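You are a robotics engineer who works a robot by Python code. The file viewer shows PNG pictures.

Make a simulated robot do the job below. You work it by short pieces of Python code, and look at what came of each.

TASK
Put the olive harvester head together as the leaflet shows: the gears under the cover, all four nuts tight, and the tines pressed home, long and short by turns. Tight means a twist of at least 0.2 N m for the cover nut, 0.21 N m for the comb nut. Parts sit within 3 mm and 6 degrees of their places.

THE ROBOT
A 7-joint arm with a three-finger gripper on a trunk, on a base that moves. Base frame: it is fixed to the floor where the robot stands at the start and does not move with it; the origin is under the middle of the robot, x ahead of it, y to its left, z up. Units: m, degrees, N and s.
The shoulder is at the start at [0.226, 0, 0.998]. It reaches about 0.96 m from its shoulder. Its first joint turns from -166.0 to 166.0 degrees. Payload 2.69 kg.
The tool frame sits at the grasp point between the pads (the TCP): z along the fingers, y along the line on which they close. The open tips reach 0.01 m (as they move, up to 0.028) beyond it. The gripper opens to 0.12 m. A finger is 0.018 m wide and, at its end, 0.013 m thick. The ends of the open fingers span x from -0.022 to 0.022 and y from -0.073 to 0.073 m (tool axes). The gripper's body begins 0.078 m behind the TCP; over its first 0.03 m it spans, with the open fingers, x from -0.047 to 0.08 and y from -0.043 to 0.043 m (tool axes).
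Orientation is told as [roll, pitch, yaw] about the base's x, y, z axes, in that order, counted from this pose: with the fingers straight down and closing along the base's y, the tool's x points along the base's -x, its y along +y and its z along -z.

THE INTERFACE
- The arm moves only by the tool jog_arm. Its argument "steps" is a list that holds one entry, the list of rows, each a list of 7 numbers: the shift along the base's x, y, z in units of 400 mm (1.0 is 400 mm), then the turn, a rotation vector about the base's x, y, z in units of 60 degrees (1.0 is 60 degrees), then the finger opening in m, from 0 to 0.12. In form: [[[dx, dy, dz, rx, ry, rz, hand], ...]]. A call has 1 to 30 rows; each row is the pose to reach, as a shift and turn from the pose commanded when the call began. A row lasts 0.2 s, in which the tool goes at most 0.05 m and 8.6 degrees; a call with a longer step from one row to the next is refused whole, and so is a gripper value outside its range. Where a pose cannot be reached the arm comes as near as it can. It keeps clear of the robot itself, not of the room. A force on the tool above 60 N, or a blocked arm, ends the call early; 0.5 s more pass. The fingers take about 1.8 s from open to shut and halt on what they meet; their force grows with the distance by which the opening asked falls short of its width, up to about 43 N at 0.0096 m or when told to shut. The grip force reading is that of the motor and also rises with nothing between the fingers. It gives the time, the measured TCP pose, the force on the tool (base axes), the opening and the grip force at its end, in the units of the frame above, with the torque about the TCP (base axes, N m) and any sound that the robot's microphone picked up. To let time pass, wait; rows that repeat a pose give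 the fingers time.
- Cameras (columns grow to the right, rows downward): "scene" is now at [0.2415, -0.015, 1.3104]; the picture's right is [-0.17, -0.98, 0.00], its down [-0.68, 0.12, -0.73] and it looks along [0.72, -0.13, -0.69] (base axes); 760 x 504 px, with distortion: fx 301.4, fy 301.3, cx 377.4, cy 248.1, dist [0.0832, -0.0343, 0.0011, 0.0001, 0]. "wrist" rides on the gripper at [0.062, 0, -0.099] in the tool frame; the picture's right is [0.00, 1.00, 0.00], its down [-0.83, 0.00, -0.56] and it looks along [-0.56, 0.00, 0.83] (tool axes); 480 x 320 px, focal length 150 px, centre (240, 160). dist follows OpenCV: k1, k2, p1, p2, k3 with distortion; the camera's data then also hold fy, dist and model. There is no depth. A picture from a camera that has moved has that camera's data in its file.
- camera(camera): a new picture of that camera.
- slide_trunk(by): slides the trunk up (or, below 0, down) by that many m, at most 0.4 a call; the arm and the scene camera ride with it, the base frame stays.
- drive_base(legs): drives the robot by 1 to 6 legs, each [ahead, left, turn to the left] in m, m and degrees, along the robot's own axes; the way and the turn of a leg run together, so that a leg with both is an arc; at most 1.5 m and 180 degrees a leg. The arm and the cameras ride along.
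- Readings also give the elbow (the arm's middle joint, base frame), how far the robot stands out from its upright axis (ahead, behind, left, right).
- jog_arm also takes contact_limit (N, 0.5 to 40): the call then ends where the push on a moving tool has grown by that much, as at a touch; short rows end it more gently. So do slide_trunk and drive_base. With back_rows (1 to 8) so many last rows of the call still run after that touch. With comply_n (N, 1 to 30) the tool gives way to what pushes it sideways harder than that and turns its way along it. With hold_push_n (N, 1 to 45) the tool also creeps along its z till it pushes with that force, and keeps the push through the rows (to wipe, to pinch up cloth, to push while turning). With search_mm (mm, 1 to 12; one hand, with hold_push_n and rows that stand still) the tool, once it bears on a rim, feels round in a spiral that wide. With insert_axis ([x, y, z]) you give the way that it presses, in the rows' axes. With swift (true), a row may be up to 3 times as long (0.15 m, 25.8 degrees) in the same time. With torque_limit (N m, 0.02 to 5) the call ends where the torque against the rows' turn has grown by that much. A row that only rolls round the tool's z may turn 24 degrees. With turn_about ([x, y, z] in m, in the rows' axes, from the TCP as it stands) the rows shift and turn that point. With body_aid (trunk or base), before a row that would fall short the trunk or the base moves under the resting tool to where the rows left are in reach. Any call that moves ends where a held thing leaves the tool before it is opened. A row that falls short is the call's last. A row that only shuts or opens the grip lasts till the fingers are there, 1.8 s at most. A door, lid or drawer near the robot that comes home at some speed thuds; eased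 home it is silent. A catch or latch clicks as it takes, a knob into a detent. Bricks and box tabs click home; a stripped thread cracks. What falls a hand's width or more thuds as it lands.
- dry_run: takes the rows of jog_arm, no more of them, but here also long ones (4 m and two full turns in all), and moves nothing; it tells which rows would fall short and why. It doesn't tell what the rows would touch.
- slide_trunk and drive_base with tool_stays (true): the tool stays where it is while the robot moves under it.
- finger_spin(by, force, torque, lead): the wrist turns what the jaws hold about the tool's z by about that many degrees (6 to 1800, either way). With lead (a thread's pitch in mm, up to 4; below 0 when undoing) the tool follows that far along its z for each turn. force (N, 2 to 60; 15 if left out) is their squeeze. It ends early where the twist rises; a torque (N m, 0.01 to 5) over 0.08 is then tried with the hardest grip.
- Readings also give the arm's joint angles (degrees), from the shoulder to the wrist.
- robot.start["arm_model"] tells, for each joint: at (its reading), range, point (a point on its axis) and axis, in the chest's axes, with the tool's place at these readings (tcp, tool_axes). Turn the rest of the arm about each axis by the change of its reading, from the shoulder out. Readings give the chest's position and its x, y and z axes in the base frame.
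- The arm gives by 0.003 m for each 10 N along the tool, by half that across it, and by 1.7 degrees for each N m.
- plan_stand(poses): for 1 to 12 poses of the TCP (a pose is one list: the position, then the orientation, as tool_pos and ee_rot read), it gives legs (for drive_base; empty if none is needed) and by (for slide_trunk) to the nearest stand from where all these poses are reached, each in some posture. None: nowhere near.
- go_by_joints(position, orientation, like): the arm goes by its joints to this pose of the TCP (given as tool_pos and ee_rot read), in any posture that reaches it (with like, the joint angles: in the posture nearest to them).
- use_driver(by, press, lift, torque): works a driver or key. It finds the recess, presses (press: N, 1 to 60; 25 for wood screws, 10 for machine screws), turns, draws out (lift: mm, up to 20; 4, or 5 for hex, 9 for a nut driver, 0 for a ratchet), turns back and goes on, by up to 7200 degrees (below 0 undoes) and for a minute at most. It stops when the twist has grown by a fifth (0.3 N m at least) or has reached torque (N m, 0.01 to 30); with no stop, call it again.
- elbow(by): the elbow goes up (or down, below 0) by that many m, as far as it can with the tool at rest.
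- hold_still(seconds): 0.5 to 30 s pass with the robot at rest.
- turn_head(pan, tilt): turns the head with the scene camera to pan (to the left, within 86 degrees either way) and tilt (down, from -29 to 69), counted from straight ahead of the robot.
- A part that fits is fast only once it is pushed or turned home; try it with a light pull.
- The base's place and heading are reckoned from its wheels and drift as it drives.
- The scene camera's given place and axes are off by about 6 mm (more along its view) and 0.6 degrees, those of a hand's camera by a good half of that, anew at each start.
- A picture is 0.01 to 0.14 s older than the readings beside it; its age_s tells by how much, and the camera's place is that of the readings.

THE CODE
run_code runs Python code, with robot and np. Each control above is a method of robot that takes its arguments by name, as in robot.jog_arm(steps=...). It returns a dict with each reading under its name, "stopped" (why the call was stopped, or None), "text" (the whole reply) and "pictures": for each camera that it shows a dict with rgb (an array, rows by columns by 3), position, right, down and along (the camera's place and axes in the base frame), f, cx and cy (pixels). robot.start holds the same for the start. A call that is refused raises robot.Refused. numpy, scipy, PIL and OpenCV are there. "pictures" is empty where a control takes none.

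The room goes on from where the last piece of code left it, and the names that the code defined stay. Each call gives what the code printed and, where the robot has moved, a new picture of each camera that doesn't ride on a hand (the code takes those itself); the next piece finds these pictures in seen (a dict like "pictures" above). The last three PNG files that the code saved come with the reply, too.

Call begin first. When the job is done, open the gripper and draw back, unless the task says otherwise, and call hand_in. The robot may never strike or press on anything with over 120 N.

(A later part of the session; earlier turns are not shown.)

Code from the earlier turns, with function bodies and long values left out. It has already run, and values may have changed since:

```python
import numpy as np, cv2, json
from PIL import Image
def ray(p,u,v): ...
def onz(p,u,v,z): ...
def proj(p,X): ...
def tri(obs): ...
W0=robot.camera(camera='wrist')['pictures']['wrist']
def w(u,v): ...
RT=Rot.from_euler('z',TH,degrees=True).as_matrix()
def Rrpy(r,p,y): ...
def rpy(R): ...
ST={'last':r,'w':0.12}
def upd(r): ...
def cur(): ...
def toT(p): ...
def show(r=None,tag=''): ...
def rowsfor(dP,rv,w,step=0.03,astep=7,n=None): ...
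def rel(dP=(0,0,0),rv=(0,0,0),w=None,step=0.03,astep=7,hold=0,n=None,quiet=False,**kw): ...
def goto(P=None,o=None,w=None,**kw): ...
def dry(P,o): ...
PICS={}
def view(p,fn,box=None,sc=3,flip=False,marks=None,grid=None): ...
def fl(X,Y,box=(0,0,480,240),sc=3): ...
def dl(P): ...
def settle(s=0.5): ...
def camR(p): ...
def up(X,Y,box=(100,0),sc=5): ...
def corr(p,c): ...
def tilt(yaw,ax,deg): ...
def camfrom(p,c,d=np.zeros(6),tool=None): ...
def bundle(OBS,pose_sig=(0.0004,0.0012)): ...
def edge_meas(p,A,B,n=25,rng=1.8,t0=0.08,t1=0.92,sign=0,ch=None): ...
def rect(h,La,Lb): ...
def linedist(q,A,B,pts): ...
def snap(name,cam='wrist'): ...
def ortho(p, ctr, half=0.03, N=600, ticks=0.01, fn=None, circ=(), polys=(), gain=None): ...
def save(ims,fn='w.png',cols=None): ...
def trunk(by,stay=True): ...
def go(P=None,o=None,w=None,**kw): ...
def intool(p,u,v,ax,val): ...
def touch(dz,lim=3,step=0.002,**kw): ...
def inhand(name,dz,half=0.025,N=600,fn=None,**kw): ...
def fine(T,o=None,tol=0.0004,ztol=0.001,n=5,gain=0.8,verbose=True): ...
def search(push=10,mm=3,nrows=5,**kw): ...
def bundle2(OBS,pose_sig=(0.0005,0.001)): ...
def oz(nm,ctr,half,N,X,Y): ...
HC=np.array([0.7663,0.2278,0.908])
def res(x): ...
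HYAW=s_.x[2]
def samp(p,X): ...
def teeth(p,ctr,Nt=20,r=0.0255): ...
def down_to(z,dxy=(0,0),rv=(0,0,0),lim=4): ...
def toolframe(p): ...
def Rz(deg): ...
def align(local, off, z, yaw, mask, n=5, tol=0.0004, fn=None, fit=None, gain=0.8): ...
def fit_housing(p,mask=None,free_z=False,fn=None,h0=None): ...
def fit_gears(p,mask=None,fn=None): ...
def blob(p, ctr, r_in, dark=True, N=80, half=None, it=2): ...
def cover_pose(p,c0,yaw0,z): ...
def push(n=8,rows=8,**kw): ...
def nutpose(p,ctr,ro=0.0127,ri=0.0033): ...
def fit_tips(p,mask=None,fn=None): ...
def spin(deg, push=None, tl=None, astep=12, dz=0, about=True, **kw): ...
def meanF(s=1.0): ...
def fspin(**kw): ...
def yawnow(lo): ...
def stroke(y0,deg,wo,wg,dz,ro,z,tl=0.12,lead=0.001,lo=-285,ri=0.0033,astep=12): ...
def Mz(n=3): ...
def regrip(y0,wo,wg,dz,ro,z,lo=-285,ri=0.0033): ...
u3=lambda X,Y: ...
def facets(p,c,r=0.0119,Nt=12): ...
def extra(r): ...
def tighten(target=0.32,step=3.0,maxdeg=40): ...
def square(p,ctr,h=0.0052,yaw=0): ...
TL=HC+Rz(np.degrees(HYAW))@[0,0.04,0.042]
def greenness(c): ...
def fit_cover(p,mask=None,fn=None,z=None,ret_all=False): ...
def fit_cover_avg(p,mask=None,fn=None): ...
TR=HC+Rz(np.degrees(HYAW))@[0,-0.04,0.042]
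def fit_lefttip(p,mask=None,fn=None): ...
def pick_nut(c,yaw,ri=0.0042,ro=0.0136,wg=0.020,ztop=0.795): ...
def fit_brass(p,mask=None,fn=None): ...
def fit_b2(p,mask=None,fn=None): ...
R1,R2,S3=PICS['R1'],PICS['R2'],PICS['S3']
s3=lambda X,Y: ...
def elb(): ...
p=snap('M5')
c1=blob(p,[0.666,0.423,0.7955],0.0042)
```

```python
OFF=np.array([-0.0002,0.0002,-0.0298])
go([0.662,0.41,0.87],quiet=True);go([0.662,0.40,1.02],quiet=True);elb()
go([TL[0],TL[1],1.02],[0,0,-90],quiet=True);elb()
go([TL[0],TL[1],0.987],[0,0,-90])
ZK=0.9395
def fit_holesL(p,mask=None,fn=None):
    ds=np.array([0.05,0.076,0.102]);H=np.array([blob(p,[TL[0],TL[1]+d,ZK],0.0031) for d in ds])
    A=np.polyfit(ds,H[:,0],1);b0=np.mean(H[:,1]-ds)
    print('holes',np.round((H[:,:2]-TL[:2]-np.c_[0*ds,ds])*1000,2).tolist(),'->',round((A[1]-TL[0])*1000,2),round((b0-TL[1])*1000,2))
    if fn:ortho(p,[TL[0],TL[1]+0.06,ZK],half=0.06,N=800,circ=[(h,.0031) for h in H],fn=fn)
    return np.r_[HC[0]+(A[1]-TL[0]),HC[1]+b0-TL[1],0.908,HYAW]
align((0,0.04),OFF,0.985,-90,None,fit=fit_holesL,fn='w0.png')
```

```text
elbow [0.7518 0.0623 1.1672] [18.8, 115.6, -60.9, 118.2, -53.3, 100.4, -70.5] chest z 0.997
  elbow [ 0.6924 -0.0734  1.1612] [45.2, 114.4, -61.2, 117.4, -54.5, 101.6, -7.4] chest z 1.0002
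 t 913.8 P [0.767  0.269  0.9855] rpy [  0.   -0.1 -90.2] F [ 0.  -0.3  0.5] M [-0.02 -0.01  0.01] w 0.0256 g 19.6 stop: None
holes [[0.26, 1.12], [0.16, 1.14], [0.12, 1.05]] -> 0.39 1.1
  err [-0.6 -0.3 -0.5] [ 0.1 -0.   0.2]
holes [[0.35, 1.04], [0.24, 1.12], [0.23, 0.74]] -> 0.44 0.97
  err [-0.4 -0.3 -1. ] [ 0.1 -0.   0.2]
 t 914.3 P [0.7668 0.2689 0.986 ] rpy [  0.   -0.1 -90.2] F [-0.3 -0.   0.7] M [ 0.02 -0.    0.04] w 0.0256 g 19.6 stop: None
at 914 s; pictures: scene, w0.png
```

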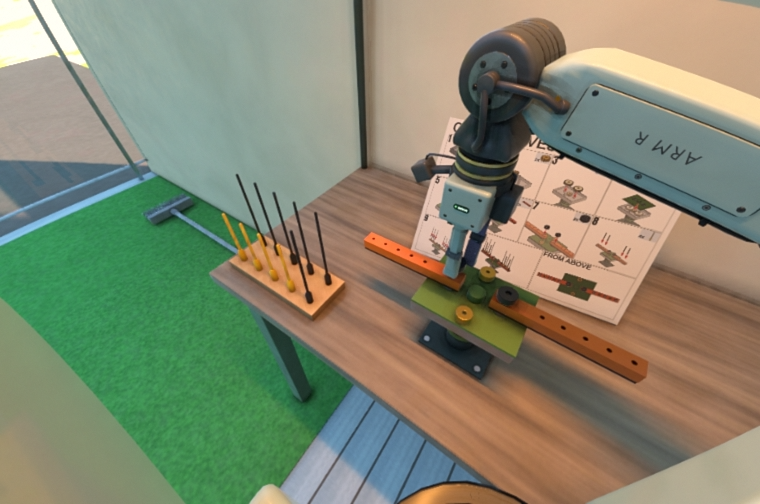

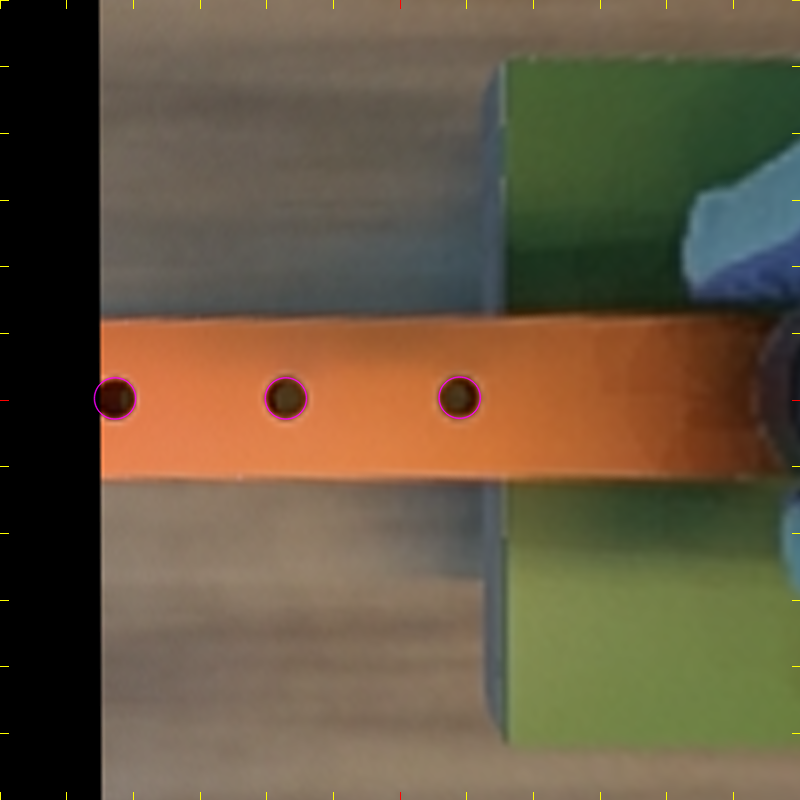

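```python
r=rel([-0.0003,-0.0007,-0.016],step=0.0007,contact_limit=2.5)
p=snap('M6');fit_holesL(p);view(p,'w1.png',(160,20,320,180),6,grid=10)
if cur()[0][2]<0.9775:
    r=spin(140,push=4,tl=0.15);elb()
```

```text
t 917.0 P [0.7661 0.2679 0.9802] rpy [  0.   -0.1 -90.2] F [ 0.7  1.1 -0.6] M [-0.01 -0.02  0.02] w 0.0256 g 19.6 stop: stopped in row 11: the force on the tool changed by as much as was asked; the commanded pose now lies on the row's line, as far along as the tool got
holes [[0.47, 0.69], [0.36, 0.56], [0.23, -0.15]] -> 0.7 0.37
at 917 s; pictures: scene, w1.png
```

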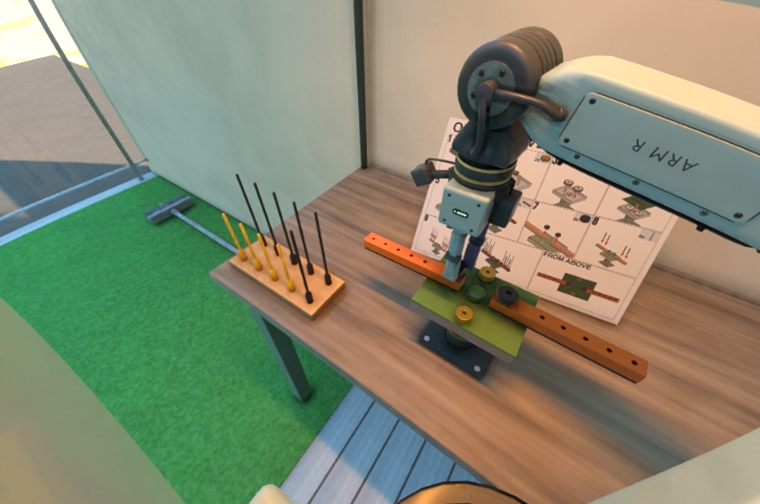

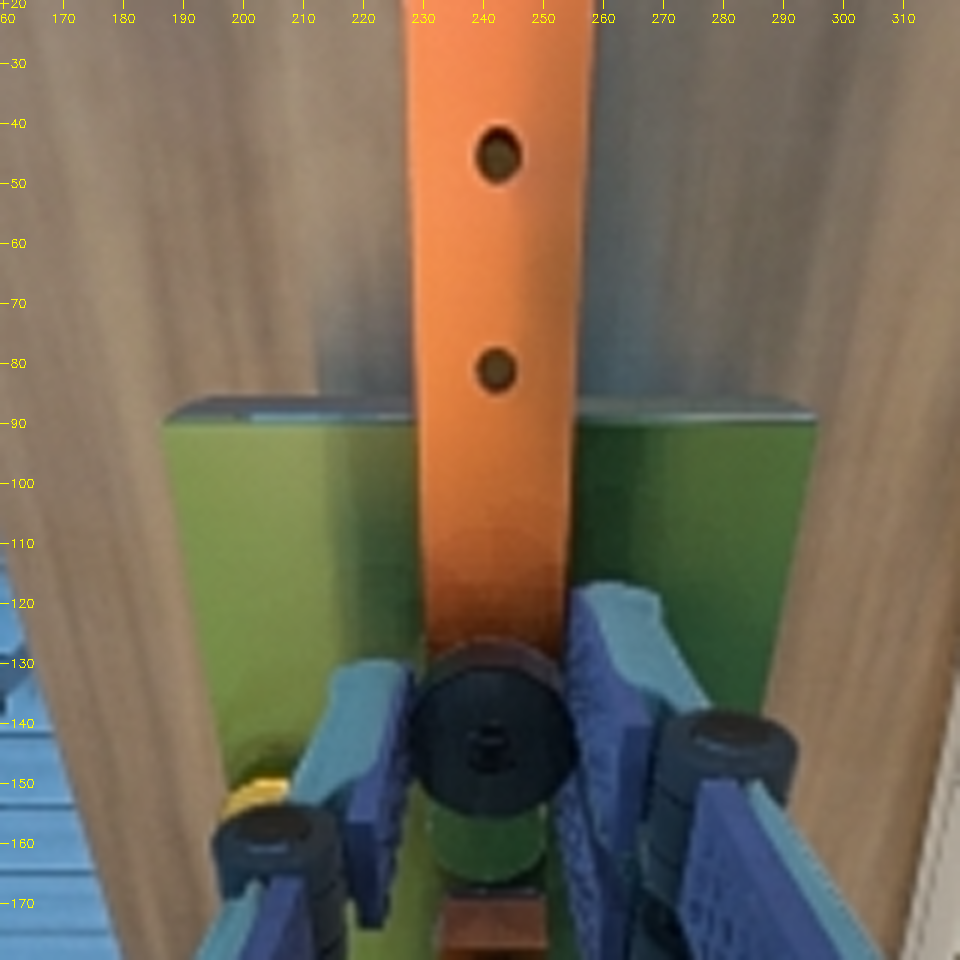

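```python
r=search(5,2)
p=snap('M7');fit_holesL(p);view(p,'w1.png',(160,20,320,180),6,grid=10)
if cur()[0][2]<0.9775:
    r=spin(140,push=4,tl=0.15);elb()
```

```text
t 922.7 P [0.7659 0.268  0.9749] rpy [  0.    0.4 -89.6] F [ 0.2  1.1 -0.3] M [0.06 0.03 0.04] w 0.0251 g 18.6 stop: stopped in row 5: it sank and bears again, or is held from two sides; the commanded pose is now the measured one
{'mean force': [0.82, -1.04, 4.04], "joints allow a turn about the tool's z of": [180.0, -170.0], 'the tool went since the first touch': [-0.0003, -0.0008, -0.0001], 'stopped in row 5': 'it sank and bears again, or is held from two sides; the commanded pose is now the measured one'}
holes [[-0.33, 1.7], [-0.44, 1.53], [-0.57, 0.83]] -> -0.1 1.36
 t 925.5 P [0.7665 0.2679 0.9741] rpy [ -0.2   0.3 130.5] F [-1.9  2.5  4.8] M [0.02 0.1  0.03] w 0.0251 g 18.3 stop: None
  elbow [ 0.6454 -0.0716  1.2176] [51.9, 124.9, -70.4, 122.6, -51.2, 85.7, 125.1] chest z 1.0003
at 926 s; pictures: scene, w1.png
```

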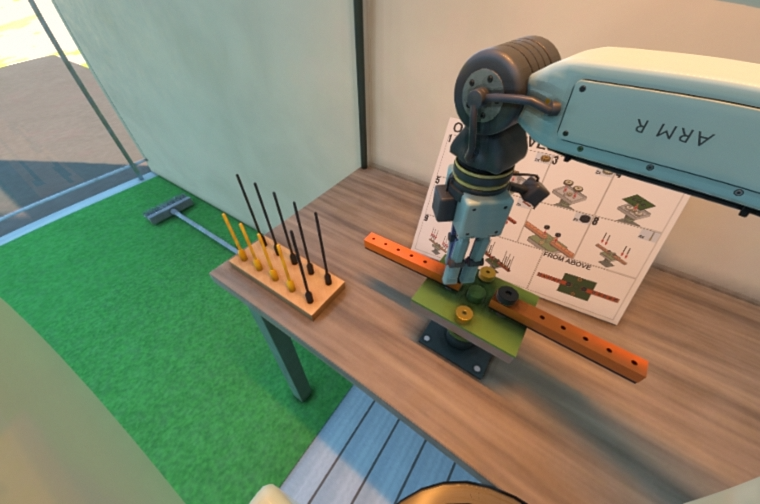

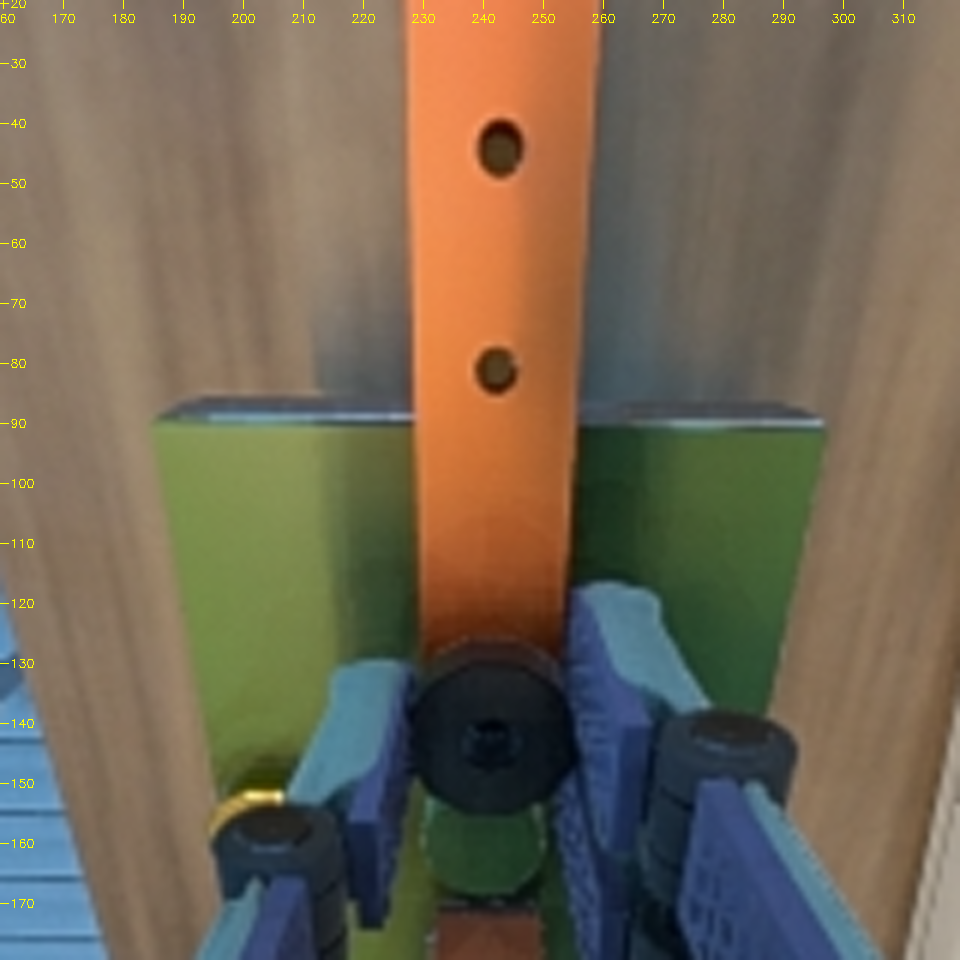

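```python
tot=140
for i in range(9):
    regrip(-19.5,0.035,0.020,0.0145,0.0136,0.9745-tot/360*0.0005,ri=0.0042)
    r=spin(180,tl=0.12,astep=10,dz=-0.0006)
    if r['stopped'] or extra(r):print(extra(r));break
    tot+=180
print(tot,yawnow(-285));elb()
```

```text
e [ 2.  -0.3  0. ] gripped x -1.54 z 0.9725 w 0.0257 F [-1.4, -2.2, 0.4] M [-0.03, 0.04, 0.0]
 t 934.7 P [0.7654 0.2682 0.9722] rpy [ -0.1   0.  160.8] F [-1.2  1.8 -0.6] M [-0.01 -0.01 -0.01] w 0.0257 g 16.8 stop: None
  e [ 0.5 -1.5  0. ] gripped x -1.39 z 0.9734 w 0.0258 F [-1.5, -0.8, 0.0] M [-0.04, 0.0, -0.01]
 t 944.0 P [0.7661 0.2671 0.972 ] rpy [ -0.5  -0.2 160.3] F [-0.1  6.2  0.1] M [-0.02  0.01  0.04] w 0.0258 g 17.5 stop: None
  e [-0.8 -1.6  0. ] gripped x -1.2 z 0.9736 w 0.0255 F [0.7, -0.7, 0.1] M [0.0, 0.0, 0.03]
 t 953.7 P [0.7672 0.2685 0.9733] rpy [ -0.3   0.2 160.4] F [4.6 3.5 0.7] M [ 0.05 -0.04  0.03] w 0.0255 g 21.7 stop: None
  e [0.9 0.3 0. ] gripped x 0.09 z 0.9715 w 0.0256 F [0.2, -0.6, -0.2] M [0.03, 0.04, 0.0]
 t 962.9 P [0.7669 0.2674 0.9719] rpy [ -0.2  -0.2 161.1] F [ 3.1  5.1 -0.3] M [ 0.11 -0.16  0.03] w 0.0256 g 21.7 stop: None
  e [-1.7 -0.9  0. ] gripped x -0.64 z 0.9745 w 0.026 F [1.4, 1.7, -0.2] M [-0.04, 0.0, 0.03]
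 t 972.6 P [0.7667 0.2681 0.9747] rpy [ -0.3   0.3 161.1] F [6.4 1.3 0.5] M [ 0.07 -0.15  0.06] w 0.0251 g 21.4 stop: None
  e [1.4 0.7 0. ] gripped x -0.42 z 0.9722 w 0.0256 F [-2.0, -1.7, 0.2] M [-0.06, 0.04, 0.06]
 t 982.1 P [0.7668 0.2679 0.9734] rpy [ -0.1   0.3 159.9] F [7.1 0.2 0.9] M [ 0.09 -0.16  0.  ] w 0.0256 g 17.7 stop: None
  e [ 0.6 -1.7  0. ] gripped x 3.95 z 0.9725 w 0.0253 F [-1.0, 1.5, 0.3] M [0.06, -0.03, 0.07]
 t 991.2 P [0.7665 0.2688 0.9722] rpy [ -0.1   0.2 161. ] F [ 4.5  2.5 -0.2] M [-0.01 -0.07 -0.01] w 0.0253 g 20.7 stop: None
  e [1.4 0.2 0. ] gripped x -0.54 z 0.9722 w 0.0251 F [-1.3, -1.4, -0.3] M [-0.03, 0.05, 0.03]
 t 998.5 P [0.7658 0.2688 0.9721] rpy [  0.    0.2 -71. ] F [ 0.  -0.6 -0.1] M [ 0.04  0.04 -0.1 ] w 0.0251 g 17.4 stop: stopped in row 6: the torque grew by the amount asked; the commanded pose is now the measured one
{'stopped in row 6': 'the torque grew by the amount asked; the commanded pose is now the measured one'}
1400 -71.00000000000001
  elbow [ 0.6902 -0.0788  1.1477] [46.5, 112.6, -65.8, 122.5, -57.9, 96.3, -26.2] chest z 0.9969
at 999 s; pictures: scene
```

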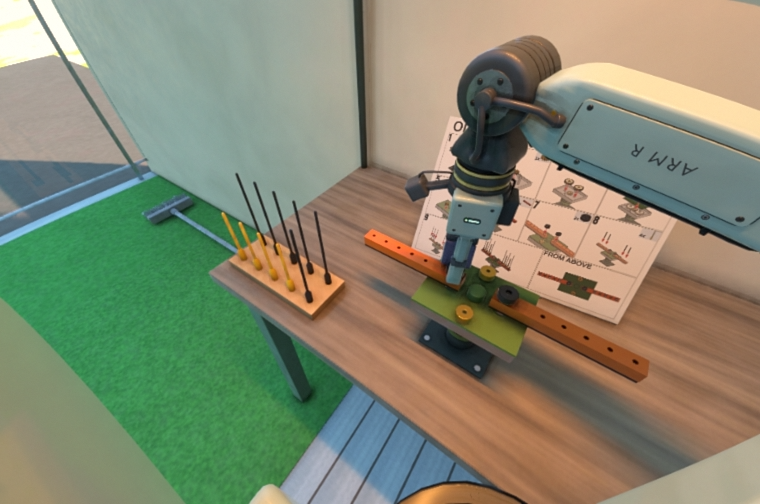

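```python
rel(w=0.013,hold=2)
m=tighten(0.34,3,135)
```

```text
t 999.5 P [0.7658 0.2688 0.9721] rpy [ -0.    0.1 -70.5] F [ 0.2 -0.  -0.2] M [-0.01  0.02 -0.06] w 0.0251 g 41.8 stop: None
78 [0.14, 0.15, 0.14, 0.19, 0.21, 0.18, 0.19, 0.23, 0.24, 0.21, 0.25, 0.25, 0.2, 0.21, 0.24, 0.3, 0.16, 0.28, 0.26, 0.28, 0.27, 0.34, 0.31, 0.36, 0.32, 0.42]
 t 1013.4 P [0.766  0.2682 0.9719] rpy [   0.     0.2 -148. ] F [2.3 1.1 0.7] M [ 0.04 -0.01  0.42] w 0.0251 g 40.9 stop: None
at 1013 s; pictures: scene
```

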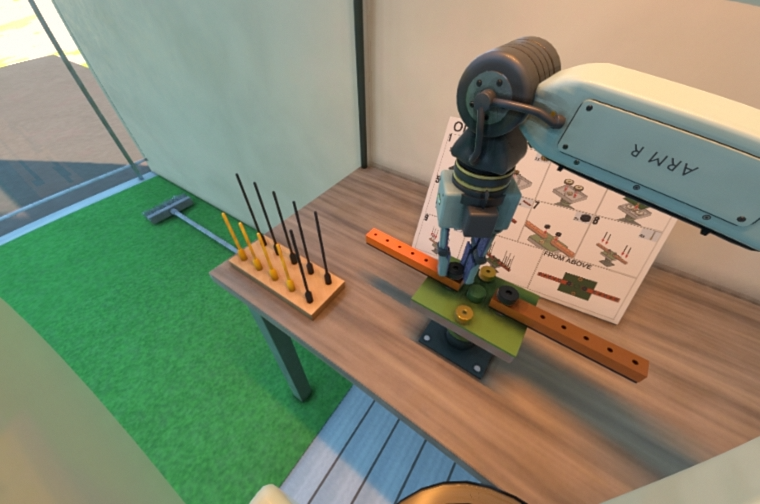

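```python
rel(w=0.037,hold=1,quiet=True)
rel([0,0,0.04],step=0.015,quiet=True)
go([TR[0],TR[1],1.012],[0,0,-90.5],quiet=True)
go([TR[0],TR[1],0.985],[0,0,-90.5],quiet=True)
align((0,-0.04),OFF,0.985,-90.5,None,fit=fit_b2,tol=0.0007,n=3)
down_to(0.9728)
regrip(-90.5,0.037,0.013,0.0165,0.0136,0.9728,ri=0.0042)
m=tighten(0.34,3,45)
```

```text
brass d [-0.76  0.43  0.  ] L 93.42 yaw 0.22
  err [-1.3 -1.4 -1.6] [-0.  -0.3  0.2]
brass d [-0.42  0.52  0.  ] L 93.46 yaw 0.28
  err [-0.1  0.2 -0.1] [ 0.3 -0.   0.2]
 t 1019.0 P [0.766  0.1883 0.9851] rpy [  0.   -0.3 -90.7] F [ 0.1 -0.2 -0.1] M [ 0.    0.   -0.03] w 0.0368 g 0.0 stop: None
 t 1020.0 P [0.7685 0.1872 0.9738] rpy [ -0.   -0.3 -90.8] F [-0.2 -1.   0.5] M [ 0.01  0.   -0.01] w 0.0368 g 0.1 stop: None
  e [0.1 0.1 0. ] gripped x 0.33 z 0.9721 w 0.0253 F [1.5, -1.6, -0.4] M [-0.03, 0.03, -0.03]
12 [0.31, 0.33, 0.37, 0.37]
 t 1023.8 P [0.7671 0.187  0.9721] rpy [   0.1   -0.4 -101.8] F [ 0.4 -1.2  0.9] M [-0.04  0.01  0.37] w 0.0253 g 43.0 stop: None
at 1024 s; pictures: scene
```

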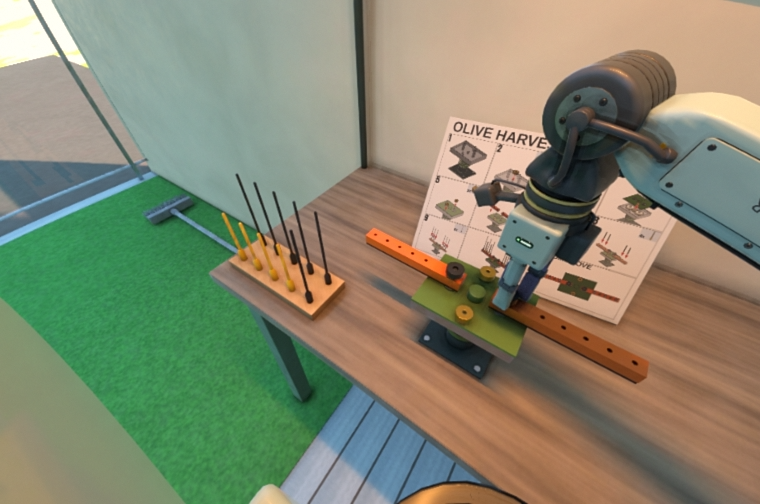

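```python
rel(w=0.037,hold=1,quiet=True)
rel([0,0,0.05],step=0.015,quiet=True);go([0.766,0.19,1.08],[0,0,-90],quiet=True)
print([onz(toT(W0),u/3,v/3,0) for u,v in [(1232,197),(1360,285)]], onz(S3,190,212,0))
r=upd(robot.turn_head(pan=80,tilt=60))
```

```text
[array([-0.0068,  1.3148,  0.    ]), array([-0.0062,  1.7959,  0.    ])] [1.0646 2.1705 0.    ]
at 1028 s; pictures: scene
```

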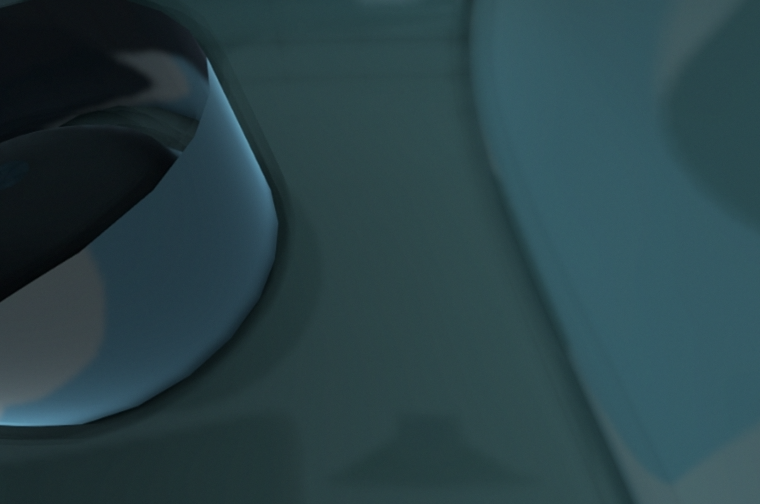

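```python
r=upd(robot.turn_head(pan=0,tilt=69))
ctr=RT.T@np.r_[ST['last']['robot x, y, heading'][:2],0];print(ctr)
for p,q in [(R2,up(165,25)),(R2,up(440,30)),(R1,up(300,535)),(R1,up(460,525)),(R1,up(345,697)),(PICS['H7'],up(125,300)),(PICS['H7'],up(215,535))]:
    X=onz(p,*q,0.02);print(X,np.linalg.norm((X-ctr)[:2]))
p=snap('Z');view(p,'w0.png',(0,0,480,240),3,grid=20)
view(R2,'w1.png',(0,0,480,240),3,grid=20)
view(PICS['T2'],'w2.png',(0,0,480,240),3,grid=20);
```

```text
[0.2195 0.1348 0.    ]
[ 0.3432 -0.0243  0.02  ] 0.2015719183788166
[0.3456 0.2829 0.02  ] 0.1945527614478273
[0.0829 0.2683 0.02  ] 0.19093553446439696
[0.3317 0.2846 0.02  ] 0.18711632117662638
[ 0.0795 -0.0081  0.02  ] 0.20006957322197047
[0.0699 0.2719 0.02  ] 0.20290051538820347
[ 0.0793 -0.0011  0.02  ] 0.19528118617122955
at 1030 s; pictures: scene, w0.png, w1.png, w2.png
```

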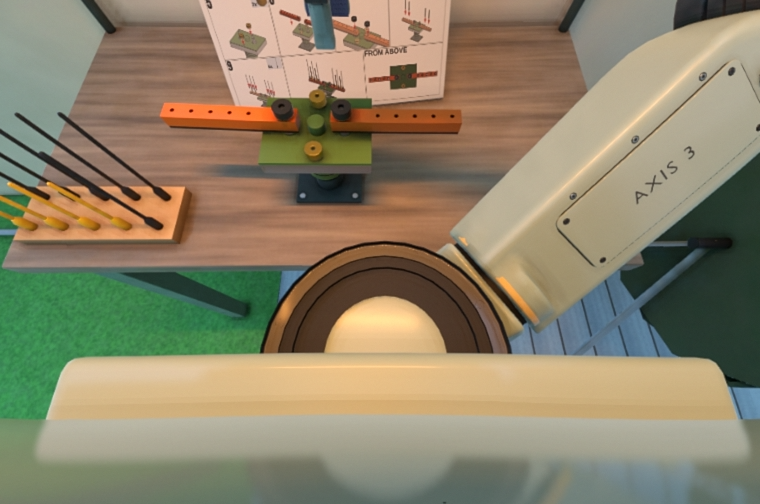

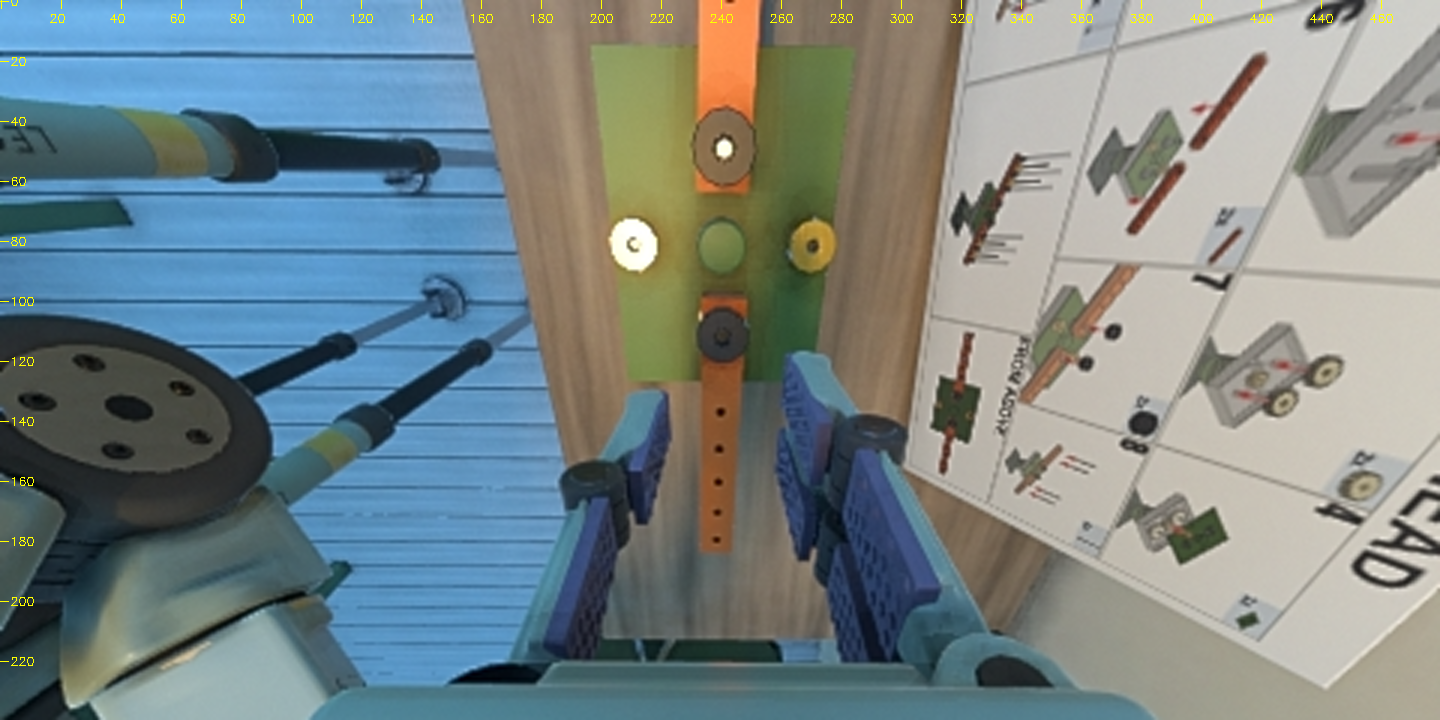

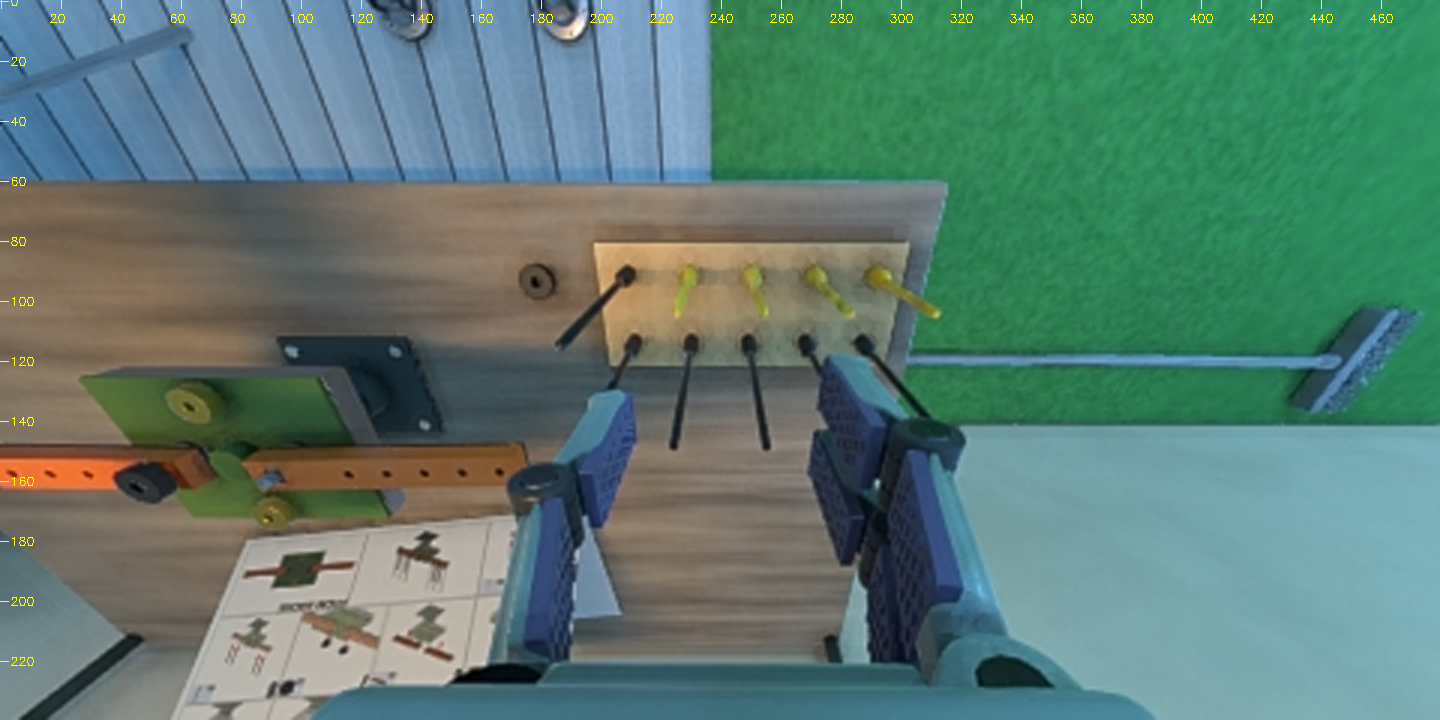

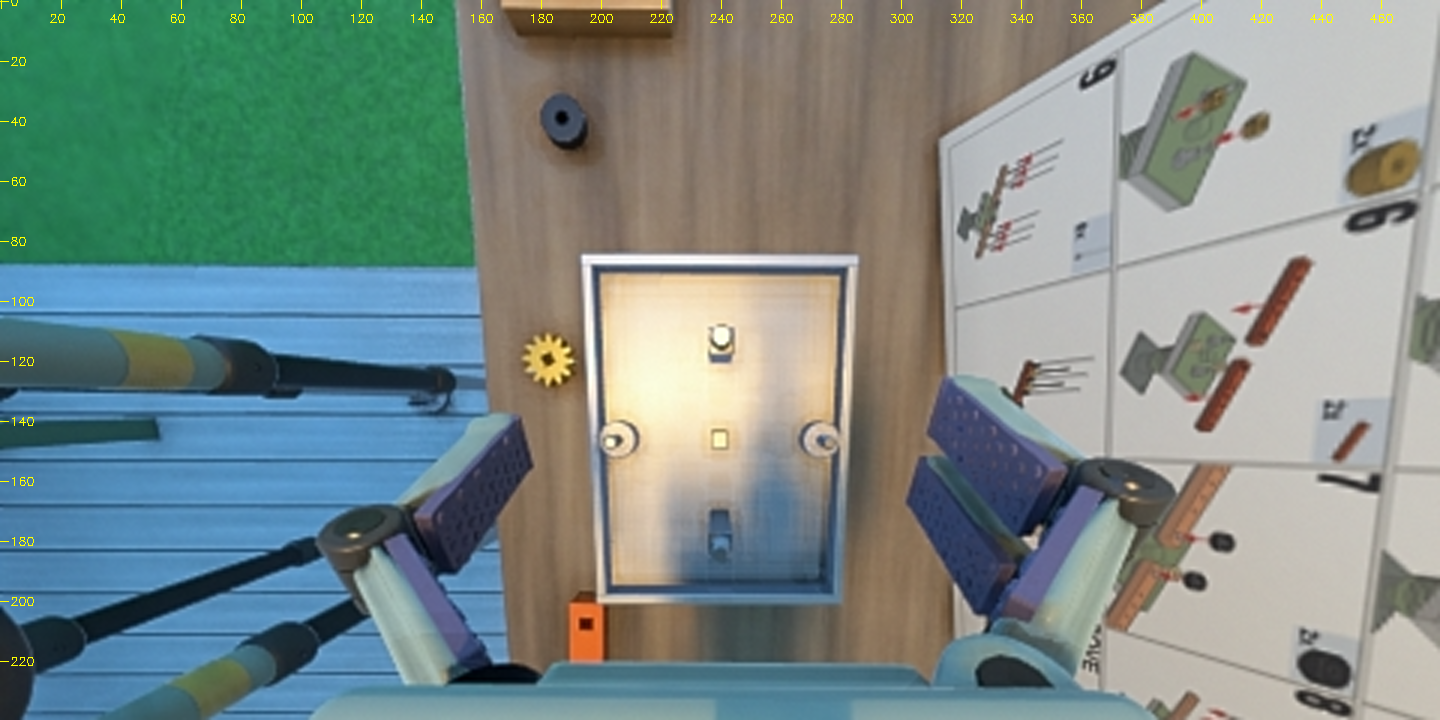

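```python
r=upd(robot.drive_base(legs=[[-0.15,0.17,0]]));show();print(r['robot x, y, heading'],r['trunk travel left (down, up)'])
r=upd(robot.turn_head(pan=0,tilt=42))
trunk(r['trunk travel left (down, up)'][1]-0.002,stay=False)
for P in ([0.766,0.03,1.15],[0.766,0.42,1.15],[0.713,0.70,0.97],[0.658,0.70,0.925],[0.658,0.55,0.925],[0.70,0.25,1.15]):print(P,dry(P,[0,0,-90]))
```

```text
t 1032.2 P [0.615  0.3631 1.0797] rpy [  0.    0.3 -89.5] F [-0.7  0.4  0.5] M [-0.03  0.02  0.  ] w 0.0367 g 0.2 stop: None
[0.1754, 0.2535, -22.3] [-0.575, 0.038]
 t 1034.6 P [0.6164 0.3632 1.1165] rpy [  0.    0.3 -89.5] F [-0.4 -0.7  0.2] M [0.   0.02 0.  ] w 0.0367 g 0.0 stop: None
[55.1, 113.4, -51.3, 112.4, -50.7, 112.1, -16.3] [0.5013 0.0559 1.1958] [-0.611, 0.002] [0.2944, 0.2054, 1.0308]
[0.766, 0.03, 1.15] every row is in reach
[0.766, 0.42, 1.15] every row is in reach
[0.713, 0.7, 0.97] every row is in reach
[0.658, 0.7, 0.925] every row is in reach
[0.658, 0.55, 0.925] every row is in reach
[0.7, 0.25, 1.15] every row is in reach
at 1035 s; pictures: scene
```

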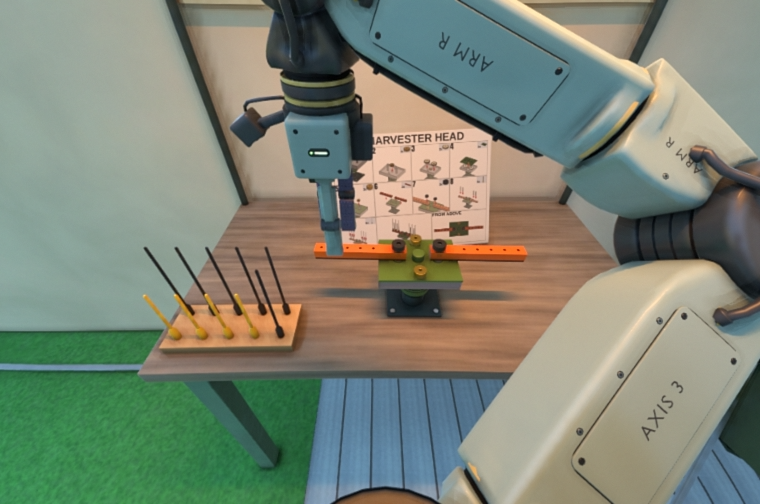

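```python
DS=np.array([0.05,0.076,0.102,0.128,0.154])
HOLE0={f'L{i}':np.array([0.766,0.268+d,0.9405]) for i,d in enumerate(DS)};HOLE0.update({f'R{i}':np.array([0.7665,0.188-d,0.9405]) for i,d in enumerate(DS)})
go([0.75,0.37,1.04],[0,0,-45],w=0.10,quiet=True)
VW=[]
for nm,P,yw in [('V1',[0.79,0.37,1.0],0),('V2',[0.79,0.085,1.0],0),('V3',[0.745,0.085,1.0],-180),('V4',[0.745,0.37,1.0],-180)]:
    if yw==-180 and nm=='V3':go(P,[0,0,-90],quiet=True)
    go(P,[0,0,yw],quiet=True);settle();show();elb();snap(nm);VW.append(nm)
save([ortho(PICS[n],[0.766,PICS[n]['tool'][0][1],0.9405],half=0.07,N=700,circ=[(h,0.0031) for h in HOLE0.values()])[200:500] for n in VW],cols=2)
```

```text
t 1038.8 P [0.7886 0.3689 0.9997] rpy [ 0.1 -0.3 -0.3] F [-0.4  0.5  0.1] M [-0.01 -0.    0.  ] w 0.0997 g 0.1 stop: None
  elbow [0.5659 0.099  1.1481] [43.1, 106.6, -75.2, 94.7, -72.0, 102.5, -123.6] chest z 1.0342
 t 1041.6 P [0.7914 0.0843 0.9994] rpy [0.2 0.2 0.3] F [ 0.5 -0.2  0.5] M [-0.02  0.01 -0.01] w 0.0997 g 0.0 stop: None
  elbow [ 0.4552 -0.003   1.1359] [67.9, 104.8, -76.1, 83.8, -76.1, 105.1, -160.4] chest z 1.0349
 t 1048.2 P [0.7459 0.0844 0.9982] rpy [  -0.1   -0.1 -179.9] F [ 1.1 -0.7  0.6] M [ 0.01  0.04 -0.02] w 0.0997 g 0.0 stop: None
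  elbow [ 0.402  -0.0055  1.1813] [77.3, 114.0, -81.9, 93.8, -65.3, 95.8, 19.8] chest z 1.0324
 t 1051.3 P [0.7465 0.3714 1.0003] rpy [  0.   0. 180.] F [0.4 0.6 0.8] M [-0.01 -0.01 -0.01] w 0.0997 g 0.0 stop: None
  elbow [0.536  0.0823 1.1765] [48.5, 112.0, -76.4, 103.2, -65.3, 97.2, 59.3] chest z 1.0335
at 1051 s; pictures: scene, w.png
```

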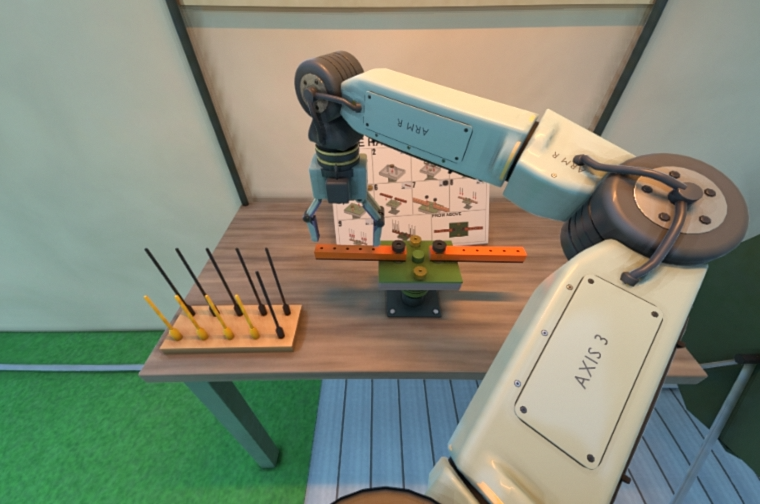

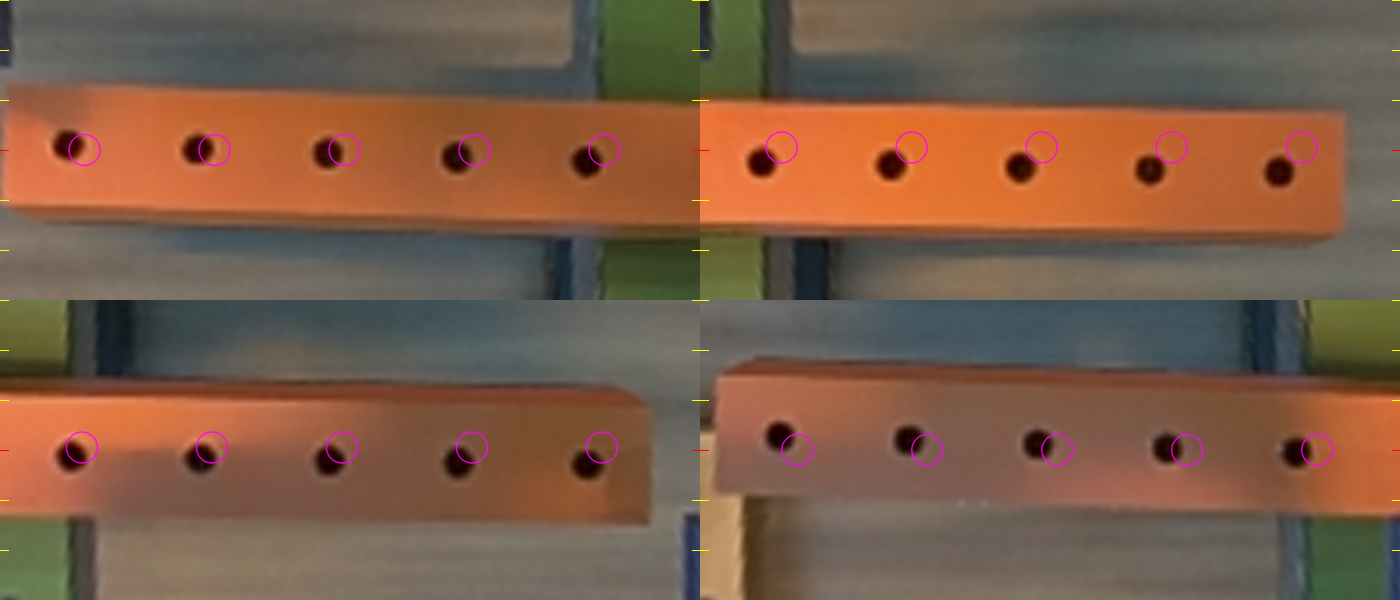

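```python
HM={}
for nm in VW:
    side='L' if nm in('V1','V4') else 'R';p=PICS[nm]
    H=np.array([blob(p,HOLE0[f'{side}{i}']+[-0.001 if side=='L' else -0.003,0.0034,0],0.0031) for i in range(5)])
    A=np.polyfit(H[:,1],H[:,0],1);print(nm,'angle',round(-np.degrees(A[0]),2),'pitch',np.round(np.diff(H[:,1])*1000,2),H[2]);HM.setdefault(side,[]).append(H)
HOLE={f'{s}{i}':np.mean([H[i] for H in HM[s]],0) for s in 'LR' for i in range(5)}
HC_old=HC.copy();HC=HC+[-0.002,0.0034,0]
go([0.745,0.231,1.05],[0,0,-180],quiet=True);settle();p=snap('V5');fit_brass(p);fit_cover(p)
go([0.766,0.231,1.05],[0,0,-90],quiet=True)
go([0.79,0.231,1.05],[0,0,0],quiet=True);settle();p=snap('V6');fit_brass(p);fit_cover(p)
for nm in ('V5','V6'):
    for side in 'LR':
        H=np.array([blob(PICS[nm],HOLE[f'{side}{i}'],0.0031) for i in range(5)]);A=np.polyfit(H[:,1],H[:,0],1);print(nm,side,round(-np.degrees(A[0]),2),H[[0,4]].tolist())
ortho(p,[HC[0],HC[1],0.9405],half=0.22,N=1400,fn=None)[450:950].copy()
Image.fromarray(ortho(p,[HC[0],HC[1],0.9405],half=0.22,N=1400)[450:950]).save('w.png')
```

```text
V1 angle -1.83 pitch [26.08 25.73 26.06 25.86] [0.7653 0.3733 0.9405]
V2 angle -1.03 pitch [-25.9  -25.96 -25.8  -25.87] [0.7625 0.0901 0.9405]
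V3 angle -0.99 pitch [-25.83 -25.83 -25.78 -25.75] [0.7638 0.0884 0.9405]
V4 angle -1.84 pitch [25.98 25.87 25.82 25.76] [0.767  0.3738 0.9405]
brass d [0.7  0.89 0.  ] L 93.74 yaw 0.26
cover d mm [-0.32 -0.01] yaw 0.26 [(0, 33), (1, 14), (2, 48), (3, 29)]
brass d [-0.71  0.35  0.  ] L 94.05 yaw 0.46
cover d mm [-1.29 -0.72] yaw 0.35 [(0, 36), (1, 21), (2, 51), (3, 37)]
V5 L -1.75 [[0.7660526296138763, 0.32192041800022125, 0.9405], [0.7691994802176954, 0.42571492313146597, 0.9405]]
V5 R -0.98 [[0.7644980324804783, 0.14244237676262855, 0.9405], [0.7626347473502159, 0.03839937992691994, 0.9405]]
V6 L -1.81 [[0.7647932997494936, 0.3213789664760232, 0.9405], [0.7681137993097306, 0.4255248272418976, 0.9405]]
V6 R -1.02 [[0.7631362677782774, 0.1414369197010994, 0.9405], [0.7613045487761497, 0.037259894138574605, 0.9405]]
at 1060 s; pictures: scene, w.png
```

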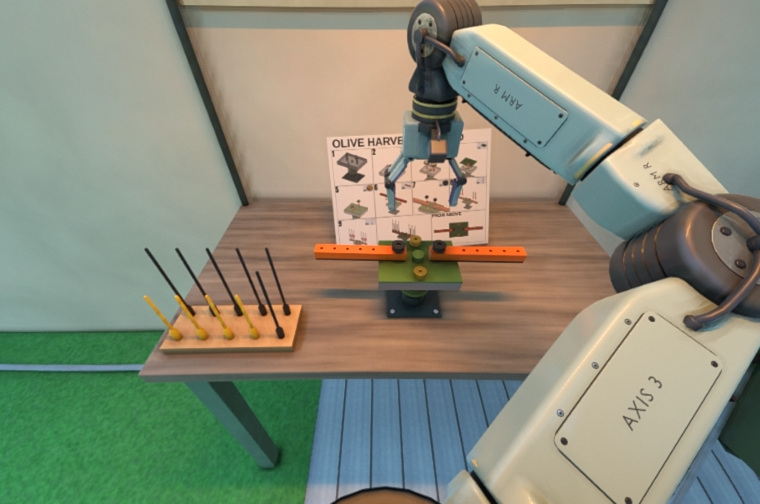

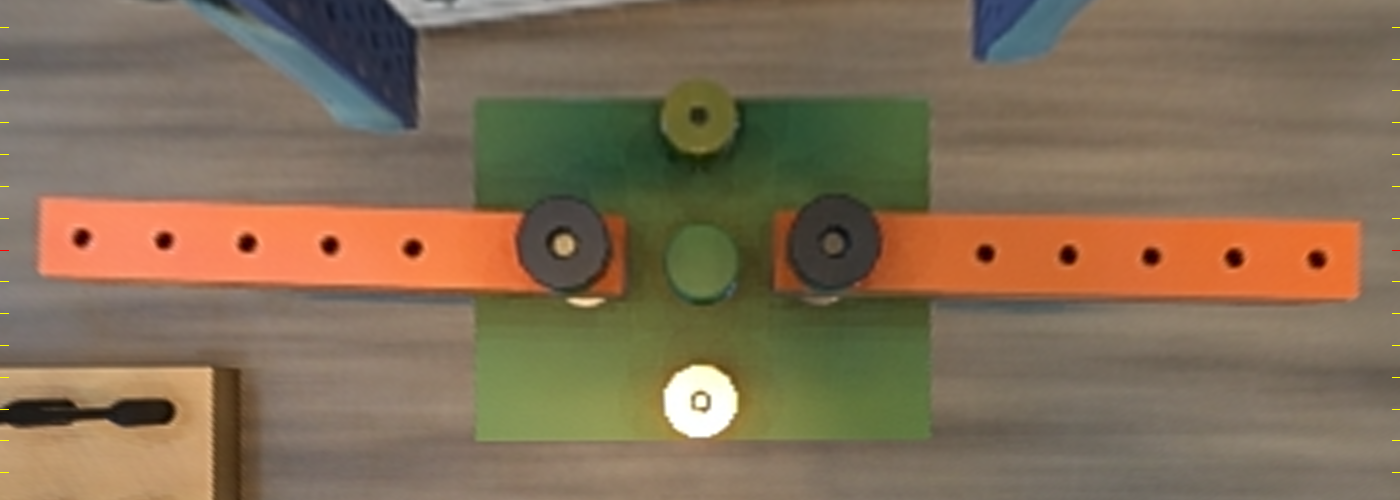

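```python
HC=np.array([0.7643,0.2318,0.908]);HYAW=np.radians(0.3)
TL=HC+Rz(0.3)@[0,0.04,0.042];TR=HC+Rz(0.3)@[0,-0.04,0.042]
go([0.768,0.41,1.02],[0,0,-91],w=0.04,quiet=True)
go([0.768,0.412,0.97],[0,0,-91],quiet=True);down_to(0.953)
def comb_angle(p,side,idx=range(5)):
    H=np.array([blob(p,HOLE[f'{side}{i}'],0.0031) for i in idx]);A=np.polyfit(H[:,1],H[:,0],1);return -np.degrees(A[0]),H
p=snap('U0');print(comb_angle(p,'L',[1,2,3,4]))
f0=meanF(0.6)
for i in range(16):
    rel([-0.001,0,0],quiet=True);f=meanF(0.5)
    if f[0]-f0[0]>2.8 or cur()[0][0]<0.7555:break
p=snap('U1');ortho(p,[0.766,0.39,0.9405],half=0.07,N=700,circ=[(h,0.0031) for h in HOLE.values()],fn='w.png');
```

```text
t 1064.8 P [0.7699 0.4113 0.9525] rpy [  0.    0.2 -91.1] F [-0.4  0.7 -0.4] M [ 0.03 -0.02 -0.02] w 0.0396 g 0.0 stop: None
(np.float64(-1.8280615538001734), array([[0.7656, 0.3482, 0.9405],
       [0.7664, 0.3739, 0.9405],
       [0.7672, 0.3999, 0.9405],
       [0.7681, 0.4257, 0.9405]]))
  meanF [0.16 0.12 0.07] P [0.7698 0.4113 0.9523] M [-0.01 -0.   -0.01]
  meanF [0.12 0.38 0.26] P [0.7692 0.4107 0.9527] M [-0.03 -0.   -0.05]
  meanF [-0.48  0.05 -0.23] P [0.7687 0.4115 0.953 ] M [0.   0.02 0.  ]
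  meanF [0.34 0.01 0.03] P [0.7673 0.4106 0.9527] M [-0.04  0.02 -0.03]
  meanF [ 0.21 -0.28 -0.32] P [0.7653 0.4127 0.9526] M [ 0.01 -0.01 -0.01]
  meanF [ 0.31 -0.18  0.14] P [0.7655 0.4119 0.9528] M [-0.01 -0.02 -0.01]
  meanF [-0.04  0.28  0.48] P [0.7624 0.4131 0.9535] M [-0.02 -0.01 -0.03]
  meanF [ 0.04 -0.3  -0.07] P [0.763  0.4135 0.9524] M [-0.    0.03 -0.02]
  meanF [ 0.5  -0.01 -0.28] P [0.7626 0.4129 0.9527] M [0.02 0.02 0.01]
  meanF [ 0.46  0.22 -0.04] P [0.7591 0.412  0.9523] M [-0.03  0.01 -0.04]
  meanF [0.   0.02 0.5 ] P [0.7591 0.412  0.9523] M [ 0.    0.   -0.02]
  meanF [ 1.21  0.08 -0.74] P [0.76   0.4127 0.9532] M [ 0.01 -0.02  0.01]
  meanF [ 3.94  0.51 -0.23] P [0.759  0.4128 0.9526] M [-0.02 -0.05 -0.02]
at 1077 s; pictures: scene, w.png
```

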